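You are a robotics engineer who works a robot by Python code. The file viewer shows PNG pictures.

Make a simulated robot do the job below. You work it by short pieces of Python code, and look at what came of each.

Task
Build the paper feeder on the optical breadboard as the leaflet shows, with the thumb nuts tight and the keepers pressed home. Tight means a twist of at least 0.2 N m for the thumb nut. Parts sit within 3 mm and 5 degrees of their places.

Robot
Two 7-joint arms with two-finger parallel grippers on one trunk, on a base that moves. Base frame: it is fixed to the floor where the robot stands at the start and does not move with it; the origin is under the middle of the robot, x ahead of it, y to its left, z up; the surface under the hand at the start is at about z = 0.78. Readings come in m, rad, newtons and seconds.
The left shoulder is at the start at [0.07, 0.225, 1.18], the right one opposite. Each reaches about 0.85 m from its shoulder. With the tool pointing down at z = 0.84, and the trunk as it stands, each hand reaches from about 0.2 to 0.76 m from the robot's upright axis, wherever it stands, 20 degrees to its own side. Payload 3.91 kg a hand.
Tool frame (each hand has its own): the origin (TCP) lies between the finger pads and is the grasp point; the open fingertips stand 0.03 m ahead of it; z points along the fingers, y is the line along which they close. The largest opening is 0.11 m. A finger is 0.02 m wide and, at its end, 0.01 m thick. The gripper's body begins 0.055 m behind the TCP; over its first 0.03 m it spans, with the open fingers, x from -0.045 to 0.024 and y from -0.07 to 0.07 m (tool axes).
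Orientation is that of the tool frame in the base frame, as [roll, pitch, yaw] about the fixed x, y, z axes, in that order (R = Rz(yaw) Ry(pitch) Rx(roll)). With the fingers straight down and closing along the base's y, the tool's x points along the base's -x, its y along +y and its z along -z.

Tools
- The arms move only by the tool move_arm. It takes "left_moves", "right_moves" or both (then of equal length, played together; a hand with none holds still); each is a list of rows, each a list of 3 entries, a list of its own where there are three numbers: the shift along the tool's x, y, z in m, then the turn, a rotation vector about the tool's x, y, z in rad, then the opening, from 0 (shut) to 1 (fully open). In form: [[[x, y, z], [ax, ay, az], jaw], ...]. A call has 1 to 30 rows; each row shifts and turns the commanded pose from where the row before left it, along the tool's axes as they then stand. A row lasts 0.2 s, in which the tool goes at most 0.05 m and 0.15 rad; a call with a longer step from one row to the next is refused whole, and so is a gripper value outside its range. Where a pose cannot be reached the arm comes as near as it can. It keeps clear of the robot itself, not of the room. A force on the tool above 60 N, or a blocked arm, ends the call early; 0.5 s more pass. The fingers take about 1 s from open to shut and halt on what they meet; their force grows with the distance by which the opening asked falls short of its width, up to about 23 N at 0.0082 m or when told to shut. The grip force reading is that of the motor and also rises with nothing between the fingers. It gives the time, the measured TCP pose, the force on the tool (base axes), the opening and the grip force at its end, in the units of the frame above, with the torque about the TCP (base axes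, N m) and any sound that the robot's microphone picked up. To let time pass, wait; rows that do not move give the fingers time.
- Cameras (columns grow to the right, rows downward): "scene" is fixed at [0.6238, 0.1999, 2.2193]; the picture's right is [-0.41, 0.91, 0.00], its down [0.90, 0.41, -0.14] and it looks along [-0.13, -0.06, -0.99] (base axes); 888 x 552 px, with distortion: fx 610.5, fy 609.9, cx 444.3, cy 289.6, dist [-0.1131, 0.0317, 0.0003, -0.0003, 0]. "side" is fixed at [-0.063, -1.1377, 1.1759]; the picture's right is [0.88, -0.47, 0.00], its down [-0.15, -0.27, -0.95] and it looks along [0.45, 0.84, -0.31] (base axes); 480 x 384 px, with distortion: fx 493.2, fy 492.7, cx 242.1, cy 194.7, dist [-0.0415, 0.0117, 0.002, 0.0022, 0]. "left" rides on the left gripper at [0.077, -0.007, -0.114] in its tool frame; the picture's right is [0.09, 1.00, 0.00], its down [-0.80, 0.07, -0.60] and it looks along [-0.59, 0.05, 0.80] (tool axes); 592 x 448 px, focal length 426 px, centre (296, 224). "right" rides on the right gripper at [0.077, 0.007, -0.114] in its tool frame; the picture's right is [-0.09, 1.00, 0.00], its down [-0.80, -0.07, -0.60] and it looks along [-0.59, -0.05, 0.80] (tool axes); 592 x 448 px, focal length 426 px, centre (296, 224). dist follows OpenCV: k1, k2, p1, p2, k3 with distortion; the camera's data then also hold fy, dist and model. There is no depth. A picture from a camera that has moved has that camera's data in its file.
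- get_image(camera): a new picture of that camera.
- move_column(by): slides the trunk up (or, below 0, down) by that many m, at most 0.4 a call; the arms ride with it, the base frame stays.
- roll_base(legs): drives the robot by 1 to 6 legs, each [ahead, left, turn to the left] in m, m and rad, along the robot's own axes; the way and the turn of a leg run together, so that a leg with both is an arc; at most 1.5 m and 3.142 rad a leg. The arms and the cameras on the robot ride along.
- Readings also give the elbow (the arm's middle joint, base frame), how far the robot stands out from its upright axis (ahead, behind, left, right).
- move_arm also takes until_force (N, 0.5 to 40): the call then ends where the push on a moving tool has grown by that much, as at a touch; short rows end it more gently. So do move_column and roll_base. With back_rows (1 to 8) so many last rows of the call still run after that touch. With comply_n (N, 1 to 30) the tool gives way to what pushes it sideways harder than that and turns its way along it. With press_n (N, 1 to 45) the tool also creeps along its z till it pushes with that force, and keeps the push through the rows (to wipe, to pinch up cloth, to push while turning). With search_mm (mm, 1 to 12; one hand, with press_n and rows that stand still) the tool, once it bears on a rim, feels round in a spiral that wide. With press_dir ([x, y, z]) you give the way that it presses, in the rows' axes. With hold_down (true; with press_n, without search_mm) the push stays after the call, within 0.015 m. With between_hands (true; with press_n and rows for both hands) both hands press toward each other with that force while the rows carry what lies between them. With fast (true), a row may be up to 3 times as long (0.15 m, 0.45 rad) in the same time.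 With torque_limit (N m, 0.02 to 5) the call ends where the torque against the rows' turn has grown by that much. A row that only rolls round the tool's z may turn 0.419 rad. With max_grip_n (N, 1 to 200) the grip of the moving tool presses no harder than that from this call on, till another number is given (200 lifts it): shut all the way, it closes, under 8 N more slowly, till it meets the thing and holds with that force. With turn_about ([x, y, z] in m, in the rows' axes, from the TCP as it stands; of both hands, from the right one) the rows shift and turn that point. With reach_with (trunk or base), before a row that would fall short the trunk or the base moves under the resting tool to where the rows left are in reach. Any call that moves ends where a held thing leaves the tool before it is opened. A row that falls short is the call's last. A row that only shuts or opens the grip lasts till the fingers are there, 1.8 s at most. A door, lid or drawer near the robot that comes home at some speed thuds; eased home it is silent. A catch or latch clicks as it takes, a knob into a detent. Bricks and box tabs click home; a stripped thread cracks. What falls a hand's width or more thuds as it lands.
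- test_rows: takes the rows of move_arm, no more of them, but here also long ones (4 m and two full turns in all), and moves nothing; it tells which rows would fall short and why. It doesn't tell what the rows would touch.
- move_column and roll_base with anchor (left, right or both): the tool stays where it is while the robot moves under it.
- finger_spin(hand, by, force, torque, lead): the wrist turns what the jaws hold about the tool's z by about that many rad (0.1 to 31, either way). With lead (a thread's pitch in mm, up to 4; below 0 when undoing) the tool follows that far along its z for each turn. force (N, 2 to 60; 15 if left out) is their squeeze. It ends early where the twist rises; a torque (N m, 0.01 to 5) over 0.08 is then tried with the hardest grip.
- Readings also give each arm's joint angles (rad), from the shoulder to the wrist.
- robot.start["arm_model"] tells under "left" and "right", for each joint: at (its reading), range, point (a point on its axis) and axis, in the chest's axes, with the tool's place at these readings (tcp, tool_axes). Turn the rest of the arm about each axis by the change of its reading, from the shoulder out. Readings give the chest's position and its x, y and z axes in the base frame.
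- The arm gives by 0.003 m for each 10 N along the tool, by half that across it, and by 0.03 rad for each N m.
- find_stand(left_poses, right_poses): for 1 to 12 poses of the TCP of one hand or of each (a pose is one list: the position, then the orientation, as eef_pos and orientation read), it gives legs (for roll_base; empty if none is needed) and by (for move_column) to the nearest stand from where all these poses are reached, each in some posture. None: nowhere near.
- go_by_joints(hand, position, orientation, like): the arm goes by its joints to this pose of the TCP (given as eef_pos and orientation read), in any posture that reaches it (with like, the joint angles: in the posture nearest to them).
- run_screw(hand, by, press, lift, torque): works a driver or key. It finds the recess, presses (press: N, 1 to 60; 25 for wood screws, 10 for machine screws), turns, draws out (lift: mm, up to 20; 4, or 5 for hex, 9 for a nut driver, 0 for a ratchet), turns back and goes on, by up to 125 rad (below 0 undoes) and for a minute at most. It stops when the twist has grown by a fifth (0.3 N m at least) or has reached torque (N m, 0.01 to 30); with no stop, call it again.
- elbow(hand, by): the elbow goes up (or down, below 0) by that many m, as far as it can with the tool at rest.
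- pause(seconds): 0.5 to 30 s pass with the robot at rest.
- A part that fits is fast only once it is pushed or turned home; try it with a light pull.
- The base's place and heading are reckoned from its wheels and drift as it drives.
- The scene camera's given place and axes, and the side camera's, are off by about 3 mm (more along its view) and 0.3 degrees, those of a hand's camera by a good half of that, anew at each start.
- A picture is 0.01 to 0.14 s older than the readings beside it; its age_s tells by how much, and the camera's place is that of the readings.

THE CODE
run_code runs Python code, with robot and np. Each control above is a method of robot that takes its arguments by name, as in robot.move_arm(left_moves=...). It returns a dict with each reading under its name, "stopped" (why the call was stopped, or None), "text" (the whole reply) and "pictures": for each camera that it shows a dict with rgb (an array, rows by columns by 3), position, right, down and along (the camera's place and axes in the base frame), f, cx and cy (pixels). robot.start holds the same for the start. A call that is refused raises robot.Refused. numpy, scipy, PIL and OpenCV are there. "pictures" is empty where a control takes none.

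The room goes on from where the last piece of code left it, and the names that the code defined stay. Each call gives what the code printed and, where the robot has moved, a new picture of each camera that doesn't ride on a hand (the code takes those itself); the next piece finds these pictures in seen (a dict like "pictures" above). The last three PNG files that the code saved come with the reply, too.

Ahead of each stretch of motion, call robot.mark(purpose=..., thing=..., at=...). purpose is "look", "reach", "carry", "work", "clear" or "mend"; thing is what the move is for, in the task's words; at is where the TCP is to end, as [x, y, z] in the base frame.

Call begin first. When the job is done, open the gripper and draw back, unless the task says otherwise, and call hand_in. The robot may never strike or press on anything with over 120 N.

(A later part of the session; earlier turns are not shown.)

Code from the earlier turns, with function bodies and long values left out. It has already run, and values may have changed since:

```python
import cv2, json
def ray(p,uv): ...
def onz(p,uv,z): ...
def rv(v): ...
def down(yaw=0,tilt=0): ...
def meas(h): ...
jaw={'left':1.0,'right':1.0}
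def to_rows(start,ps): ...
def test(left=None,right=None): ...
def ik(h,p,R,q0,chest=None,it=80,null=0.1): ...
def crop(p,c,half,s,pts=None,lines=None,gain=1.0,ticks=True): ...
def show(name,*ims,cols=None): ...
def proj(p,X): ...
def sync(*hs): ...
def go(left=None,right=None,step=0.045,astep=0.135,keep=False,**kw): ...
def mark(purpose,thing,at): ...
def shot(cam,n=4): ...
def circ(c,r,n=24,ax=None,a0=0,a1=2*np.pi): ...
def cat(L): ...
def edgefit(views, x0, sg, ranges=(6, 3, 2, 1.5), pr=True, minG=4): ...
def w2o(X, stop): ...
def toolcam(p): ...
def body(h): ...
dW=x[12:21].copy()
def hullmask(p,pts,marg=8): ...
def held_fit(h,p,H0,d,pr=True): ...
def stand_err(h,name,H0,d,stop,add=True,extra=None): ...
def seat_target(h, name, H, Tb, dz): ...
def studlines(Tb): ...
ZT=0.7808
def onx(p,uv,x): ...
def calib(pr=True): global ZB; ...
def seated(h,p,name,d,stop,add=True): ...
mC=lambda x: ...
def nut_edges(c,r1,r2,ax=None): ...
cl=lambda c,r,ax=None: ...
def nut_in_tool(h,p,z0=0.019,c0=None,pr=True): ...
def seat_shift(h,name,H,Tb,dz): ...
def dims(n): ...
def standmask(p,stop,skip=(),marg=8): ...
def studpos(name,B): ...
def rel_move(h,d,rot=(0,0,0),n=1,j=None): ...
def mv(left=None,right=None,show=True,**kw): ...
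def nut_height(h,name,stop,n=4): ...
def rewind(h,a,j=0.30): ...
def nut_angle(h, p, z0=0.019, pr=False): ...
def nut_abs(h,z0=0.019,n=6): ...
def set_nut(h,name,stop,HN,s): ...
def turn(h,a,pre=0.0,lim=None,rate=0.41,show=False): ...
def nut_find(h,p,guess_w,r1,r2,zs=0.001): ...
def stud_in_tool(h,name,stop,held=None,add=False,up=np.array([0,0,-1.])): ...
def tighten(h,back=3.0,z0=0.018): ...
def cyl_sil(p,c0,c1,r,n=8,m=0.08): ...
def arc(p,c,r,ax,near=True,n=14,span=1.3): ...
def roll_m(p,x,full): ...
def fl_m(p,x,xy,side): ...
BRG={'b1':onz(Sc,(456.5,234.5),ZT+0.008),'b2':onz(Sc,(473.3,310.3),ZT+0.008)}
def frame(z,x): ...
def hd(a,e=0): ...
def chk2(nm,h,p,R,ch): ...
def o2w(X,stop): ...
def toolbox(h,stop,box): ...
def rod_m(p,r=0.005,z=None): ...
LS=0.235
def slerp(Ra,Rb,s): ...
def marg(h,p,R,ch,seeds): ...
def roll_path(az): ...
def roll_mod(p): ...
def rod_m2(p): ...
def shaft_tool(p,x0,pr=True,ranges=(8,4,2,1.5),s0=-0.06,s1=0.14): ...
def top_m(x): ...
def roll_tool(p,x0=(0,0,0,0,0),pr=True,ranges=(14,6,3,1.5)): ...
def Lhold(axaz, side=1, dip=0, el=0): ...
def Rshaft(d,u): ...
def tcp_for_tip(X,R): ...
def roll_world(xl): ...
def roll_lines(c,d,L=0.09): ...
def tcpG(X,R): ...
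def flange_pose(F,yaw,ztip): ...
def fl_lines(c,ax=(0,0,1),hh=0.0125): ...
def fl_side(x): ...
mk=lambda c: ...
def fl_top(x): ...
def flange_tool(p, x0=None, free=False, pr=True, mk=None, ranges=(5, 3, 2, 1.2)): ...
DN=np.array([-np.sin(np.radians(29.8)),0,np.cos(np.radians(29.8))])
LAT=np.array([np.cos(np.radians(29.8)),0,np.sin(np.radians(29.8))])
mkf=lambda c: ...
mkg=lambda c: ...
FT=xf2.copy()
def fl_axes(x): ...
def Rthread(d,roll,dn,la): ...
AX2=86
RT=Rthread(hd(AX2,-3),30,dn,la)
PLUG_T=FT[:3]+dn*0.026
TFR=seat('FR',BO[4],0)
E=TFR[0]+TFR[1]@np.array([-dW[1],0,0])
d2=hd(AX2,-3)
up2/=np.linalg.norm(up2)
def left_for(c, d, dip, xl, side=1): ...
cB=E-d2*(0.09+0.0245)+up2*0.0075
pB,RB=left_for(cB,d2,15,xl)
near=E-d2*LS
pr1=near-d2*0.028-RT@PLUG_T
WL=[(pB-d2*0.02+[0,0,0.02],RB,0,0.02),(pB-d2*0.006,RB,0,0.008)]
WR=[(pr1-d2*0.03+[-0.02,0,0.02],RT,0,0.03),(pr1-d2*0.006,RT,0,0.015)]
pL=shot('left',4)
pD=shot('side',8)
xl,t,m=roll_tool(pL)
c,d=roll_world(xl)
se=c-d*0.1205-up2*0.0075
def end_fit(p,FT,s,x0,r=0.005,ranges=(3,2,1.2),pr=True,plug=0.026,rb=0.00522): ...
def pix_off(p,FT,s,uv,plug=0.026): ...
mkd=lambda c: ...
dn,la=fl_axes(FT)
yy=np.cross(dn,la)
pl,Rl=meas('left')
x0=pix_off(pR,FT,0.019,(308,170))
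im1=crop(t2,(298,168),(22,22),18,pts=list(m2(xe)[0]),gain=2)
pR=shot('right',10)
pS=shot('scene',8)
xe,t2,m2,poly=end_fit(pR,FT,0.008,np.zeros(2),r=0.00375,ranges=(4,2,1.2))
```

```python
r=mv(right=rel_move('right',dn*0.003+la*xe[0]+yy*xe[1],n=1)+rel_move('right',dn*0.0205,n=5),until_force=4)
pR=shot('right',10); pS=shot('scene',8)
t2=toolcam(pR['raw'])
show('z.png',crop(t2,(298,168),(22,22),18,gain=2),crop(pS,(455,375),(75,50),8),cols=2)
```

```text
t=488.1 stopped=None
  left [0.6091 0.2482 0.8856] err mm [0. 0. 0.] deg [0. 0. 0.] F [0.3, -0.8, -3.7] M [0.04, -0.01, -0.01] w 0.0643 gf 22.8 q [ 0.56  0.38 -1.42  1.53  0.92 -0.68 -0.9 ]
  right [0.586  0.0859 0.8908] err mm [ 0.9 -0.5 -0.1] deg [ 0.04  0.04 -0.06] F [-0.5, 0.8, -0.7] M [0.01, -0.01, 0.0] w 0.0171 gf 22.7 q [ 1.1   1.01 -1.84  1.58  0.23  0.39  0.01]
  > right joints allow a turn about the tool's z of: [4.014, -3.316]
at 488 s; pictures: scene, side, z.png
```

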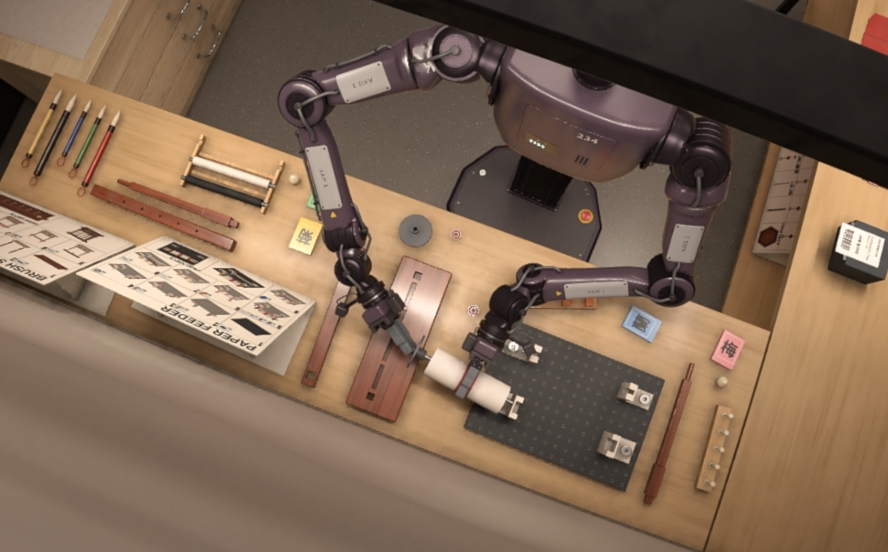

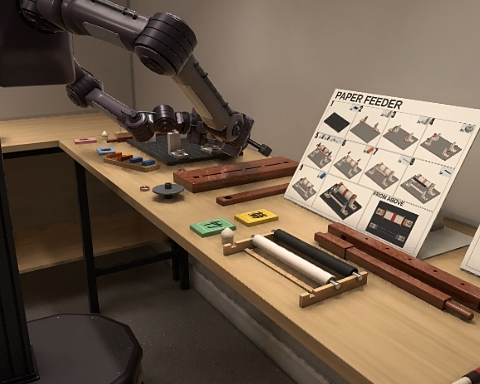

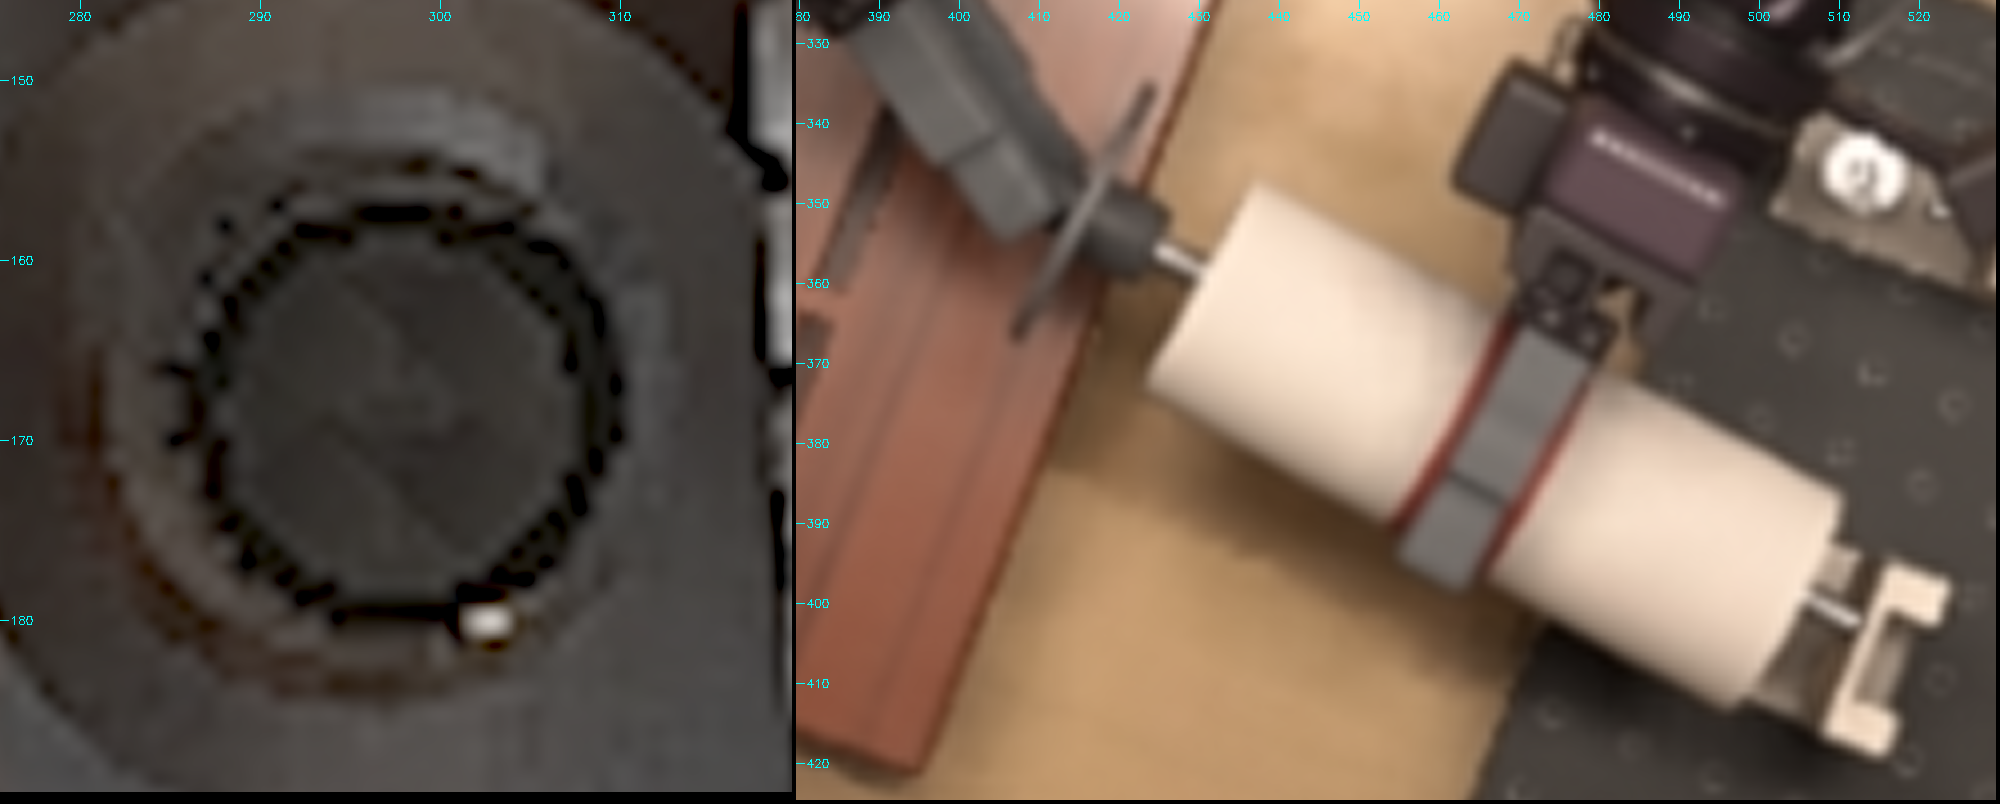

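```python
pr_,Rr_=meas('right')
dW_=Rr_@dn; wv=np.cross(dW_,[0,0,1.]); wv/=np.linalg.norm(wv); upv=np.cross(wv,dW_)   # wv: towards the wall
def about(h,P_t,shift_w,rot_w,n,j=None):
    # rows that shift tool point P_t by shift_w (world) and turn by rot_w (world rotvec) about it
    p,R=meas(h); P=p+R@P_t; ps=[]
    for i in range(1,n+1):
        s=i/n; R1=rv(np.array(rot_w)*s)@R; ps.append((P+np.array(shift_w)*s-R1@P_t,R1,jaw[h] if j is None else j))
    return to_rows((p,R),ps)
mark('work','flange into the paper roll',pr_+dW_*0.037+upv*0.007)
rows=about('right',PLUG_T,dW_*0.008+upv*0.0073+wv*0.0018,-wv*np.radians(1.7),4)
dT=Rr_.T@d; dT=rv(Rr_.T@(wv*np.radians(1.7)))@dT
print(dT,dn)
rows+=rel_move('right',dT*0.032,n=8)
r=mv(right=rows,until_force=5)
pR=shot('right',10); pS=shot('scene',8); pL=shot('left',4)
xl,t,m=roll_tool(pL); print(xl*1e3)
t2=toolcam(pR['raw'])
show('z.png',crop(t2,(298,168),(22,22),16,gain=2),crop(pS,(455,375),(75,50),8),cols=2)
```

```text
[-0.5008 -0.0377  0.8647] [-0.493  -0.0056  0.87  ]
t=491.2 stopped=stopped in row 12 (right hand): the force on the tool changed by as much as was asked; the commanded pose now lies on the row's line, as far along as the tool got
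  left [0.6075 0.2511 0.8838] err mm [-1.6  2.9 -1.8] deg [-0.11  0.01  0.23] F [-1.7, 0.2, -3.4] M [-0.06, 0.04, -0.1] w 0.0643 gf 22.7 q [ 0.56  0.39 -1.42  1.54  0.92 -0.68 -0.9 ]
  right [0.5902 0.1217 0.8987] err mm [-0.7 -4.6  0.9] deg [ 0.24  0.08 -0.09] F [1.9, -1.4, -1.8] M [-0.07, 0.01, -0.09] w 0.0171 gf 22.9 q [ 1.12  0.96 -1.82  1.62  0.18  0.29  0.01]
  > right joints allow a turn about the tool's z of: [4.014, -3.316]
  > stopped in row 12 (right hand): the force on the tool changed by as much as was asked; the commanded pose now lies on the row's line, as far along as the tool got
edges [84] med |r| 0.13 px sd [0.06 0.04 0.11 1.07 2.73]
[ 0.0213  0.0782  0.8198  3.9443 12.1112]
at 491 s; pictures: scene, side, z.png
```

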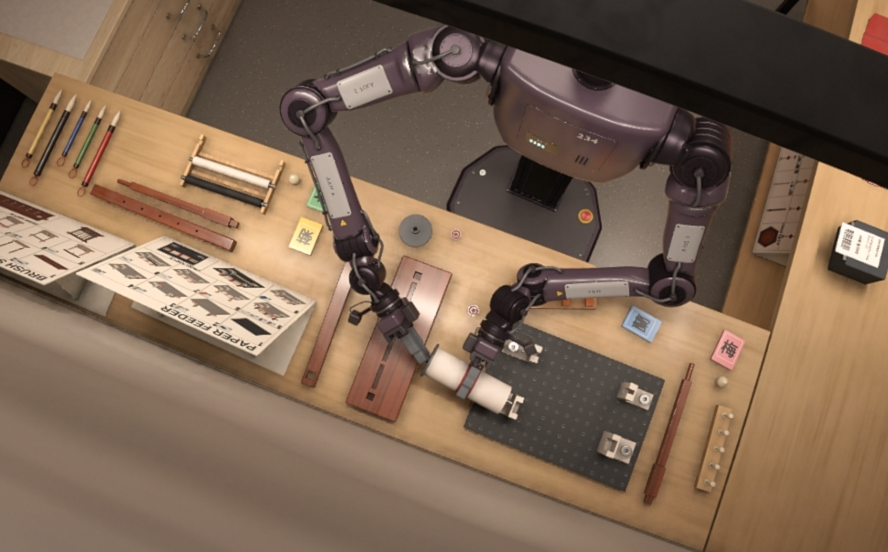

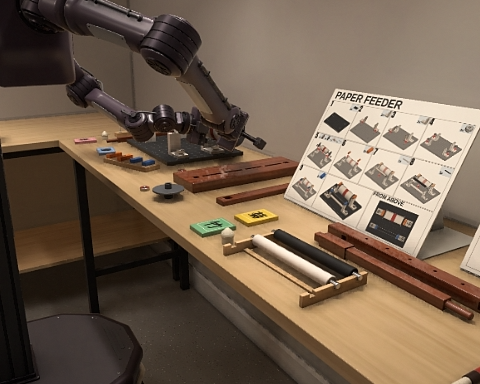

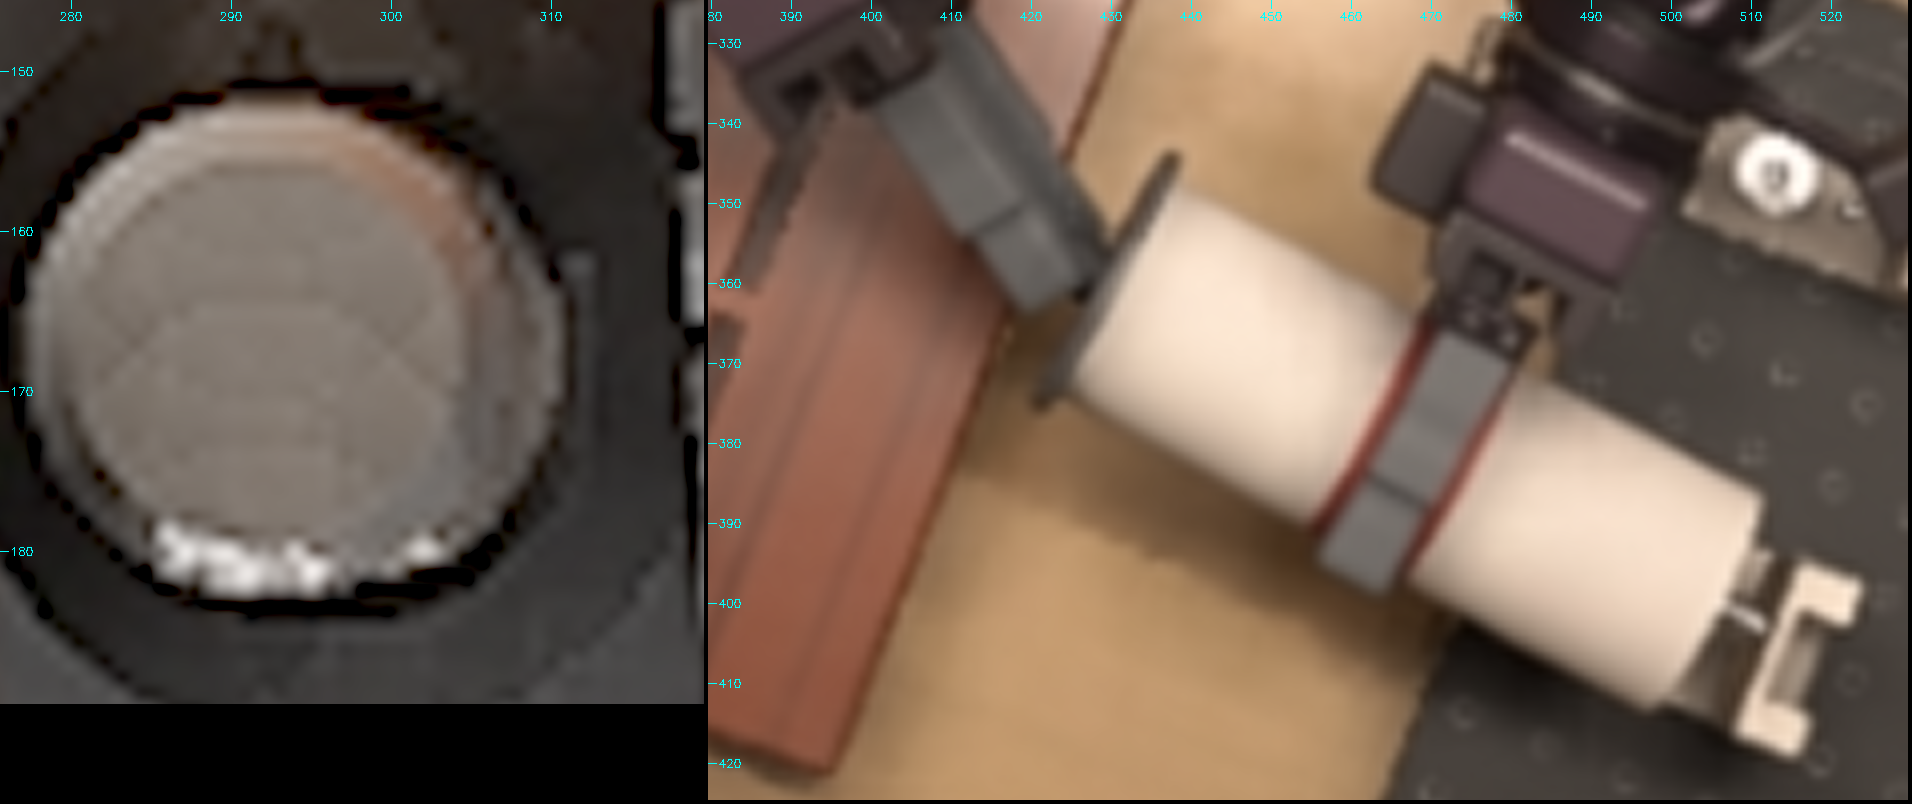

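```python
BT=np.array([-0.006,0,0.030])
def brg_pose(B,yaw,ztip):
    R=down(yaw,-29.8); return np.array([B[0],B[1],ztip])-R@BT,R
b1=w2o(BRG['b1'],4)
sync(); pr_,Rr_=meas('right'); dW_=Rr_@dn
for yaw in (150,180,210,240):
    p_,R_=brg_pose(b1,yaw,ZT+0.003); print('--',yaw)
    q,e,mg,pts=ik('right',p_,R_,[1.3,0.8,-1.8,1.8,-0.8,0.2,-0.5]); print(np.round(q,2),round(e,4),round(mg,2),np.round(pts[5],2),np.round(pts[3],2))
    sync(); test(right=[(pr_-dW_*0.04,Rr_,0.35),(np.array([0.42,0.06,0.89]),slerp(Rr_,R_,0.55),0.4),(p_+[0,0,0.035],R_,0.42),(p_,R_,0.42)])
```

```text
-- 150
[ 1.55 -0.22 -2.47  2.18 -1.38 -0.61  1.47] 0.0 0.09 [0.21 0.14 0.98] [0.39 0.07 1.22]
right hand would fall short: row 5, 6 (row 5: the arm would meet the robot's body; short by 0.018 m and 0.087 rad; another posture of the arm reaches the last pose; with reach_with the robot looks for a place from which the rows are in reach)
-- 180
[ 1.09  0.76 -2.1   2.32 -0.86 -1.34 -0.34] 0.0 0.19 [0.2  0.09 0.98] [ 0.3  -0.2   1.13]
every row is in reach
-- 210
[ 0.42  1.24 -1.64  2.37  0.15 -0.88 -2.16] 0.0 0.14 [0.21 0.04 0.98] [ 0.15 -0.28  1.13]
every row is in reach
-- 240
[ 0.59  1.32 -1.56  2.32 -0.33 -0.51 -2.25] 0.0 0.19 [ 0.25 -0.    0.98] [ 0.15 -0.29  1.16]
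every row is in reach
at 491 s; pictures: scene, side
```

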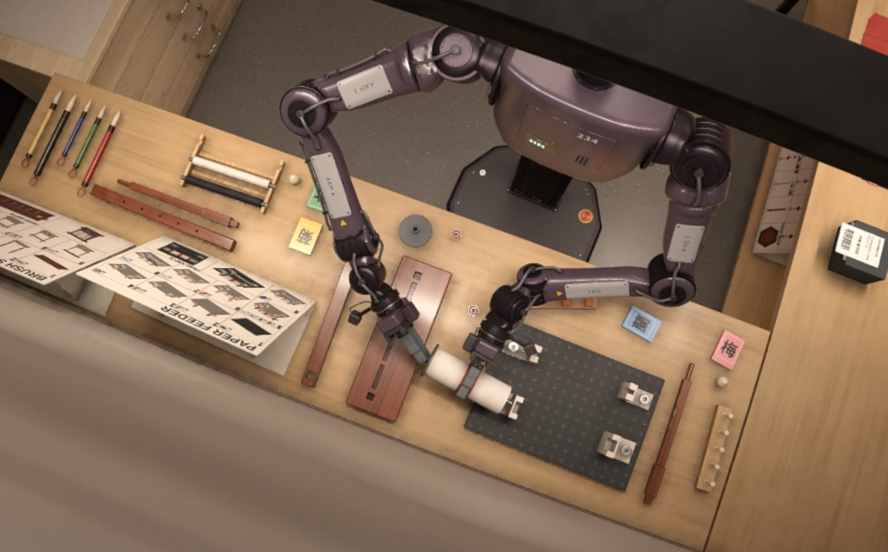

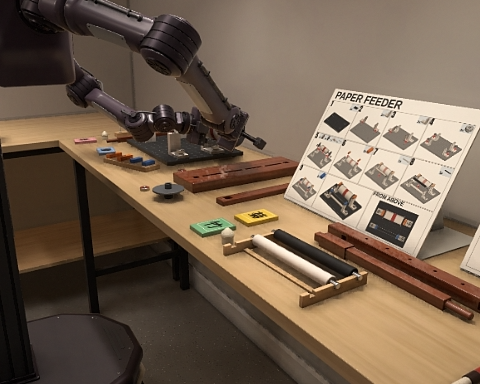

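```python
YB=215
p_,R_=brg_pose(b1,YB,ZT+0.003)
mark('clear','flange',pr_-dW_*0.04)
r=go(right=[(pr_,Rr_,0.3),(pr_,Rr_,0.33),(pr_,Rr_,0.33),(pr_-dW_*0.036,Rr_,0.35,0.018)],show=False)
pR=shot('right',8); FL1_R=pR
mark('reach','bearing',p_)
r=go(right=[(np.array([0.43,0.065,0.895]),slerp(Rr_,R_,0.55),0.4),(p_+[0,0,0.035],R_,0.42)])
pR=shot('right',8); pS=shot('scene',8); pD=shot('side',8)
def brg_lines(c,ax=(0,0,1)):
    ax=np.array(ax,float); return [circ(c,rr,40,ax)[0][list(range(40))+[0]] for rr in(0.013,0.005)]
show('z.png',crop(FL1_R,(298,150),(100,100),4.5,gain=1.6),crop(pR,(298,166),(50,50),9,lines=brg_lines(b1),gain=1.2),crop(pS,(455,375),(75,50),7),crop(pD,proj(pD,[0.6,0.16,0.89]),(40,40),9),cols=2)
```

```text
t=497.0 stopped=None
  left [0.6097 0.2503 0.8842] err mm [ 1.7 -0.8  0.6] deg [0. 0. 0.] F [-0.1, 1.0, -4.5] M [0.03, -0.01, 0.02] w 0.0643 gf 22.8 q [ 0.56  0.38 -1.42  1.52  0.92 -0.68 -0.9 ]
  right [0.2924 0.0835 0.8482] err mm [-0.2  1.2  0.4] deg [0.   0.22 0.08] F [-0.2, 0.5, 0.2] M [-0.01, -0.03, -0.04] w 0.046 gf 0.1 q [ 1.05  1.3  -2.16  2.48  0.   -0.85 -1.96]
  > right joints allow a turn about the tool's z of: [5.061, -1.047]
at 497 s; pictures: scene, side, z.png
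```

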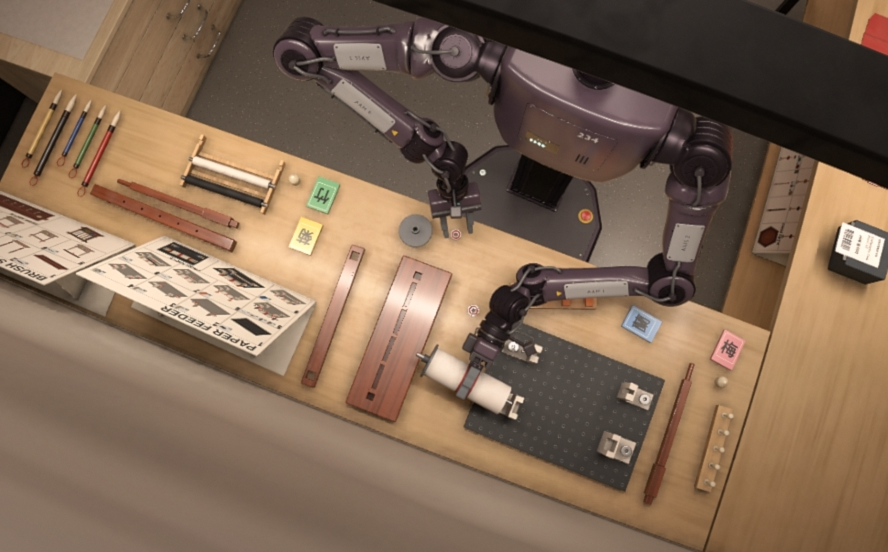

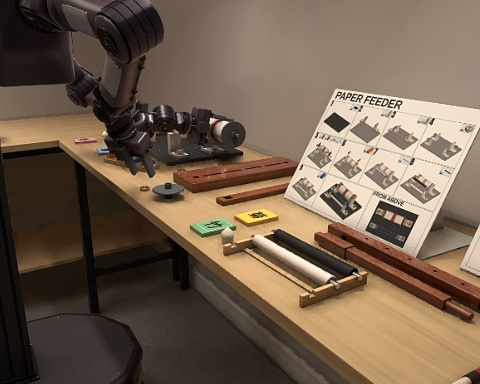

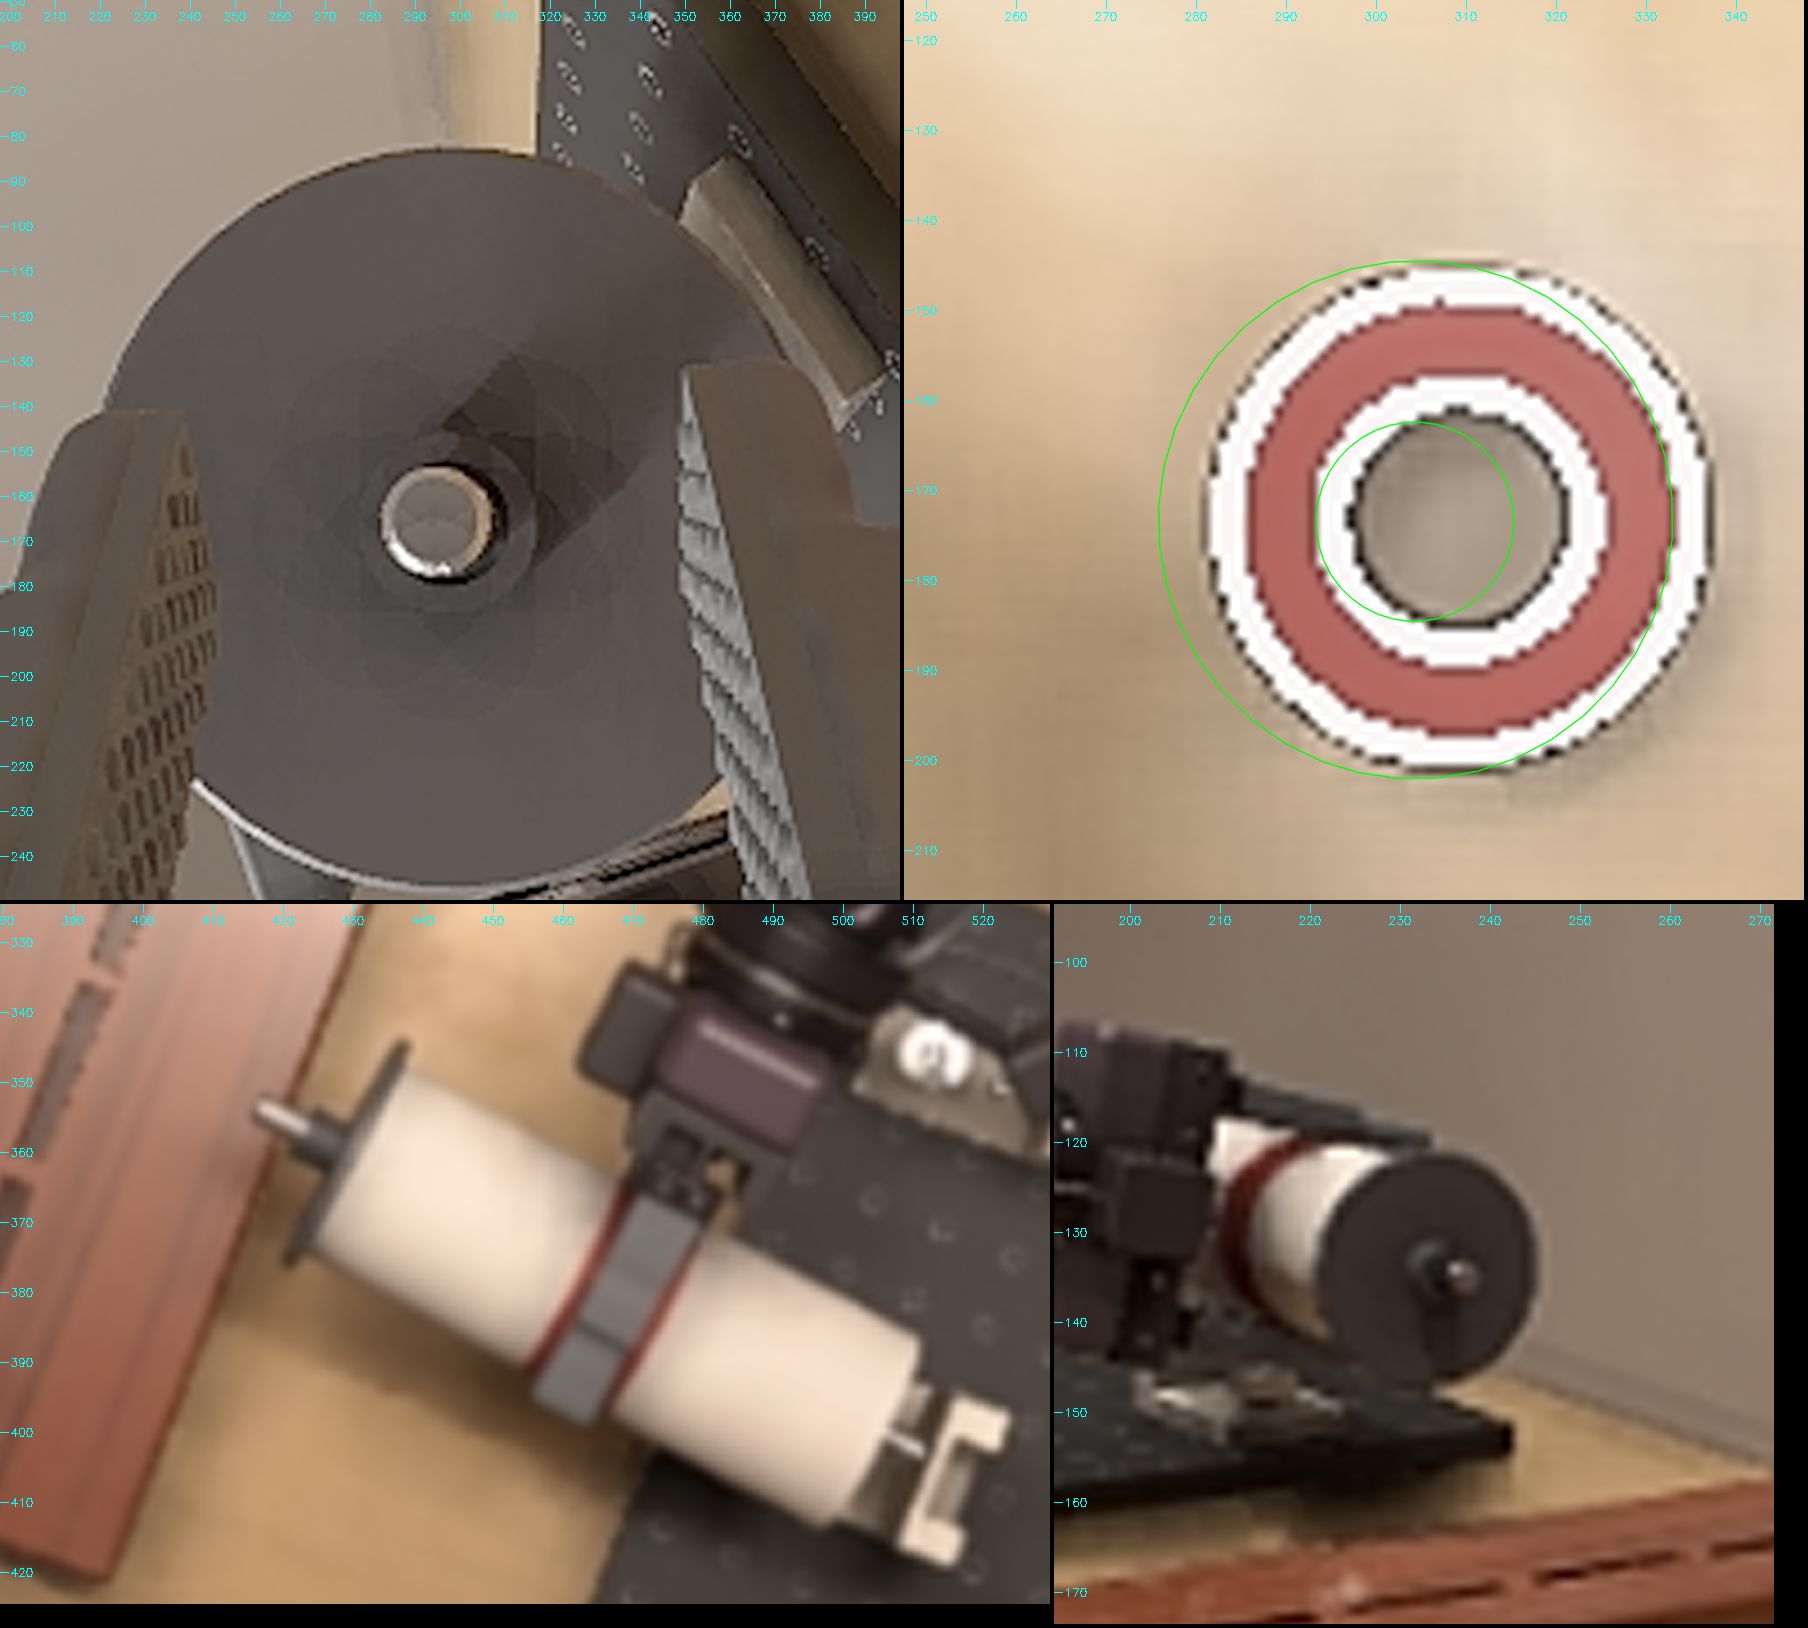

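```python
FLT1=flange_tool(FL1_R,np.r_[FT[:3]+dn*0.036,FT[3],0],mk=lambda c:body('right')(c) and (c[1]<126 or 250<c[0]<345),ranges=(4,2,1.2))
RB_=[0.013,0.0107,0.0073]
def brg_tool(p,x0,mk=None,ranges=(4,2,1.2),free=False,radii=False,pr=True):
    t=toolcam(p['raw'])
    def m(x):
        c=np.array(x[:3]);ax=np.array([np.sin(x[3]),x[4],-np.cos(x[3])]);ax/=np.linalg.norm(ax)
        rr=x[5:7] if radii else RB_[1:]
        return cat([circ(c-ax*0.0008,RB_[0],48,ax),circ(c,rr[0],40,ax),circ(c,rr[1],30,ax)])
    x=edgefit([(t,m,mk)],list(x0)+(RB_[1:] if radii else []),[0.003,0.003,0.003,0.05 if free else 0.003,0.03 if free else 0.003]+([0.001,0.001] if radii else []),ranges=ranges,pr=pr,minG=3)
    return x,t,m
pr_,Rr_=meas('right')
B1=onz(pR,(309.2,173.0),ZT+0.008); print(B1)
xb,t2,m2=brg_tool(pR,np.r_[Rr_.T@(B1-pr_),np.radians(29.8),0],ranges=(2,1.5,1.2),radii=True); print(xb*1e3, pr_+Rr_@xb[:3])
show('z.png',crop(t2,(308,172),(36,36),12,pts=list(m2(xb)[0])))
```

```text
edges [81] med |r| 0.19 px sd [0.09 0.05 0.16 2.71 2.42]
[0.3019 0.0861 0.7888]
edges [118] med |r| 0.10 px sd [0.2  0.02 0.35 2.99 2.99 0.04 0.04]
[-25.4831   4.0161  63.5315 520.0491   0.0036  11.388    7.5331] [0.3022 0.0857 0.7804]
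at 497 s; pictures: z.png
```

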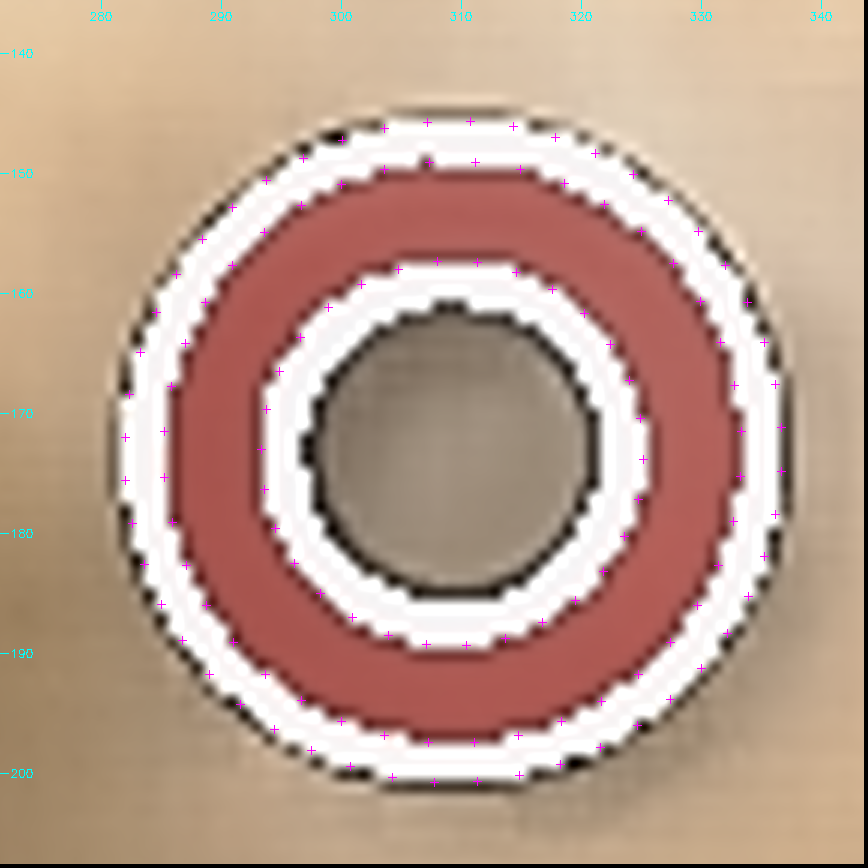

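```python
RB_=[0.01246,0.01091,0.00722]
def brg_tool(p,x0,mk=None,ranges=(3,2,1.2),free=False,pr=True):
    t=toolcam(p['raw'])
    def m(x):
        c=np.array(x[:3]);ax=np.array([np.sin(x[3]),x[4],-np.cos(x[3])]);ax/=np.linalg.norm(ax)
        return cat([circ(c,RB_[1],48,ax),circ(c,RB_[2],36,ax)])
    x=edgefit([(t,m,mk)],list(x0),[0.003,0.003,0.003,0.03 if free else 0.003,0.01 if free else 0.003],ranges=ranges,pr=pr,minG=3)
    return x,t,m
p_,R_=brg_pose(B1,YB,ZT+0.007)
r=go(right=[(p_+[0,0,0.012],R_,0.40,0.014),(p_,R_,0.38,0.006)],show=False)
r=mv(right=rel_move('right',DN*0.009,n=6),until_force=2.5)
pR=shot('right',8); pr_,Rr_=meas('right')
print('BT height',(pr_+Rr_@BT)[2]-ZT)
xb,t2,m2=brg_tool(pR,np.r_[Rr_.T@(B1-pr_),np.radians(29.8),0],ranges=(5,3,1.5)); e=xb[:3]-BT; print(xb*1e3,e@DN,e@LAT,e[1])
show('z.png',crop(t2,(298,168),(70,60),8,pts=list(m2(xb)[0])))
```

```text
t=500.2 stopped=stopped in row 6 (right hand): the force on the tool changed by as much as was asked; the commanded pose now lies on the row's line, as far along as the tool got
  left [0.6095 0.2502 0.8841] err mm [ 0.2  0.  -0.1] deg [0. 0. 0.] F [0.1, -1.0, -4.8] M [0.05, 0.01, -0.01] w 0.0643 gf 22.8 q [ 0.56  0.38 -1.42  1.52  0.92 -0.68 -0.9 ]
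  right [0.295  0.0813 0.8114] err mm [0.3 1.4 2.1] deg [-0.    0.   -0.11] F [0.1, -0.4, -0.4] M [0.01, 0.01, -0.02] w 0.0417 gf 0.0 q [ 0.97  1.22 -2.19  2.37  0.16 -0.81 -2.05]
  > right joints allow a turn about the tool's z of: [5.236, -1.047]
  > stopped in row 6 (right hand): the force on the tool changed by as much as was asked; the commanded pose now lies on the row's line, as far along as the tool got
BT height 0.0015938907779886602
edges [84] med |r| 0.10 px sd [0.13 0.02 0.22 3.   3.  ]
[ -2.9361   0.156   23.9842 520.0845   0.0625] -0.006742982031509015 -0.00033096958887702334 0.00015599794682207328
at 500 s; pictures: scene, side, z.png
```

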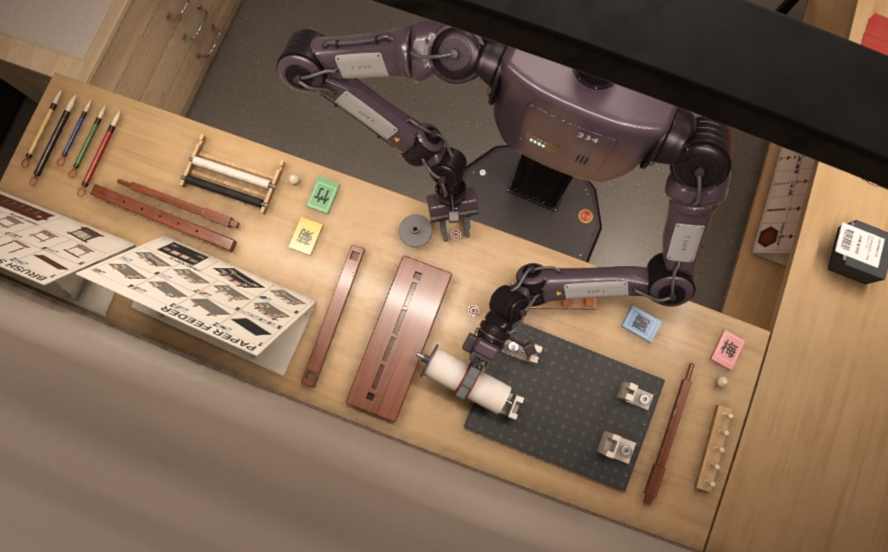

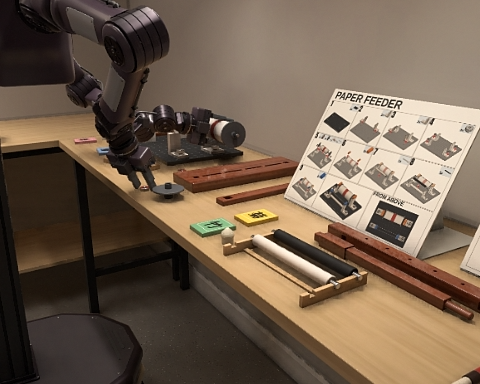

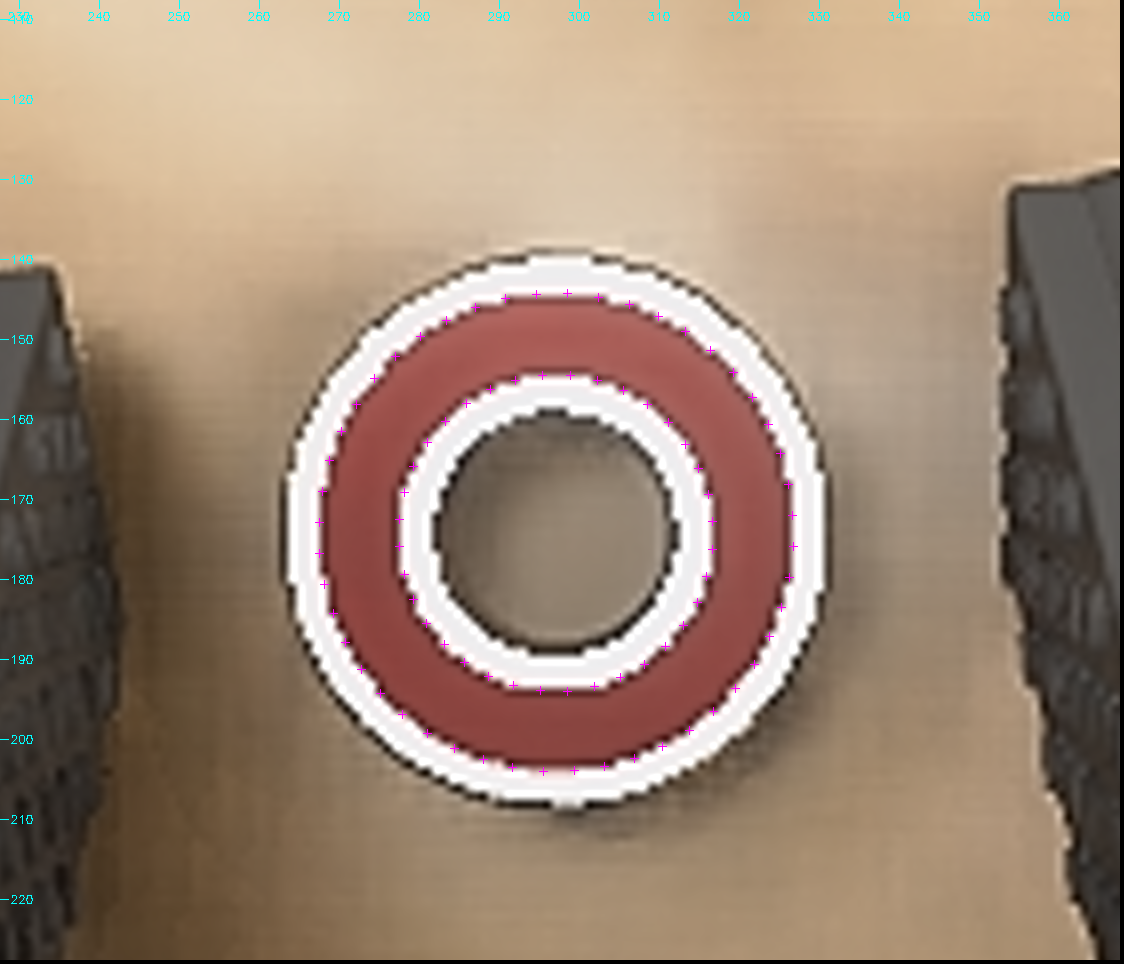

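```python
r=mv(right=[[list(-DN*0.0003),[0,0,0],0.29],[[0,0,0],[0,0,0],0.0]])
xF,tF,mF=FLT1; pT,RTo=FL1_R['raw']['tool']; dnF,laF=fl_axes(xF)
print(xF[:3]*1e3,np.degrees(xF[3:]))
mm=lambda x: circ(xF[:3]-dnF*0.0308+laF*x[0]+np.cross(dnF,laF)*x[1],0.00375,40,dnF)
xe=edgefit([(tF,mm,None)],pix_off(FL1_R,xF,-0.0308,(294.7,165.2),plug=0),[0.002,0.002],ranges=(1.5,1.2)); print(xe*1e3)
SE=pT+RTo@(xF[:3]-dnF*0.0308+laF*xe[0]+np.cross(dnF,laF)*xe[1]); print('shaft end',SE, RTo@dnF)
dS=hd(85.8,-5.2)
BTP=np.r_[xb[:3],np.radians(29.8),0]; dnb,lab=fl_axes(BTP)
RT2=Rthread(dS,30,dnb,lab); BF_T=BTP[:3]+dnb*0.008
pt=SE-dS*0.012-RT2@BF_T
sync(); pr_,Rr_=meas('right')
mark('carry','bearing onto the shaft',SE+dS*0.018-RT2@BF_T)
WR=[(pr_+[0,0,0.012],Rr_,0,0.012),(pr_+[0.01,-0.005,0.05],slerp(Rr_,RT2,0.08),0),(np.array([0.45,0.055,0.90]),slerp(Rr_,RT2,0.55),0),(pt-dS*0.025,RT2,0,0.035),(pt,RT2,0,0.012)]
rr=test(right=WR)
if 'every row' in rr['text']:
    r=go(right=WR)
    pR=shot('right',10); pS=shot('scene',8)
    xb2,t2,m2=brg_tool(pR,BTP); print(xb2*1e3)
    show('z.png',crop(t2,(298,172),(44,44),9,pts=list(m2(xb2)[0]),gain=1.5),crop(pS,(435,365),(55,45),9))
```

```text
t=501.4 stopped=None
  left [0.6094 0.2503 0.8842] err mm [-0.1  0.1  0.1] deg [0. 0. 0.] F [0.9, 0.4, -4.4] M [0.05, -0.01, 0.0] w 0.0643 gf 23.2 q [ 0.56  0.38 -1.42  1.52  0.92 -0.68 -0.9 ]
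  right [0.2968 0.0799 0.8111] err mm [ 1.8 -1.4 -0.6] deg [-0.03  0.12 -0.03] F [1.2, -1.8, 1.0] M [0.0, -0.05, 0.02] w 0.0246 gf 23.4 q [ 0.98  1.22 -2.18  2.37  0.15 -0.81 -2.04]
  > right joints allow a turn about the tool's z of: [5.236, -1.047]
[-22.9622  -1.0798  66.1304] [30.9797 -0.0529]
edges [40] med |r| 0.15 px sd [0.04 0.04]
[-0.429  -0.1951]
shaft end [0.6017 0.122  0.8914] [ 0.0456  0.9961 -0.0751]
every row is in reach
t=505.9 stopped=None
  left [0.6094 0.2504 0.8842] err mm [0.  0.1 0. ] deg [0. 0. 0.] F [0.8, 0.1, -3.8] M [0.06, 0.02, 0.02] w 0.0643 gf 23.5 q [ 0.56  0.38 -1.42  1.52  0.92 -0.68 -0.9 ]
  right [0.5883 0.081  0.901 ] err mm [-2.3  0.   1. ] deg [ 0.1  -0.49 -0.14] F [-0.1, 0.0, -0.2] M [0.03, 0.02, -0.03] w 0.0245 gf 23.0 q [ 1.03  1.05 -1.7   1.62  0.11  0.36 -0.05]
  > right joints allow a turn about the tool's z of: [4.014, -3.316]
edges [82] med |r| 0.30 px sd [0.17 0.04 0.3  3.   3.  ]
[ -3.1329   0.0989  23.2253 520.1256  -0.0384]
at 506 s; pictures: scene, side, z.png
```

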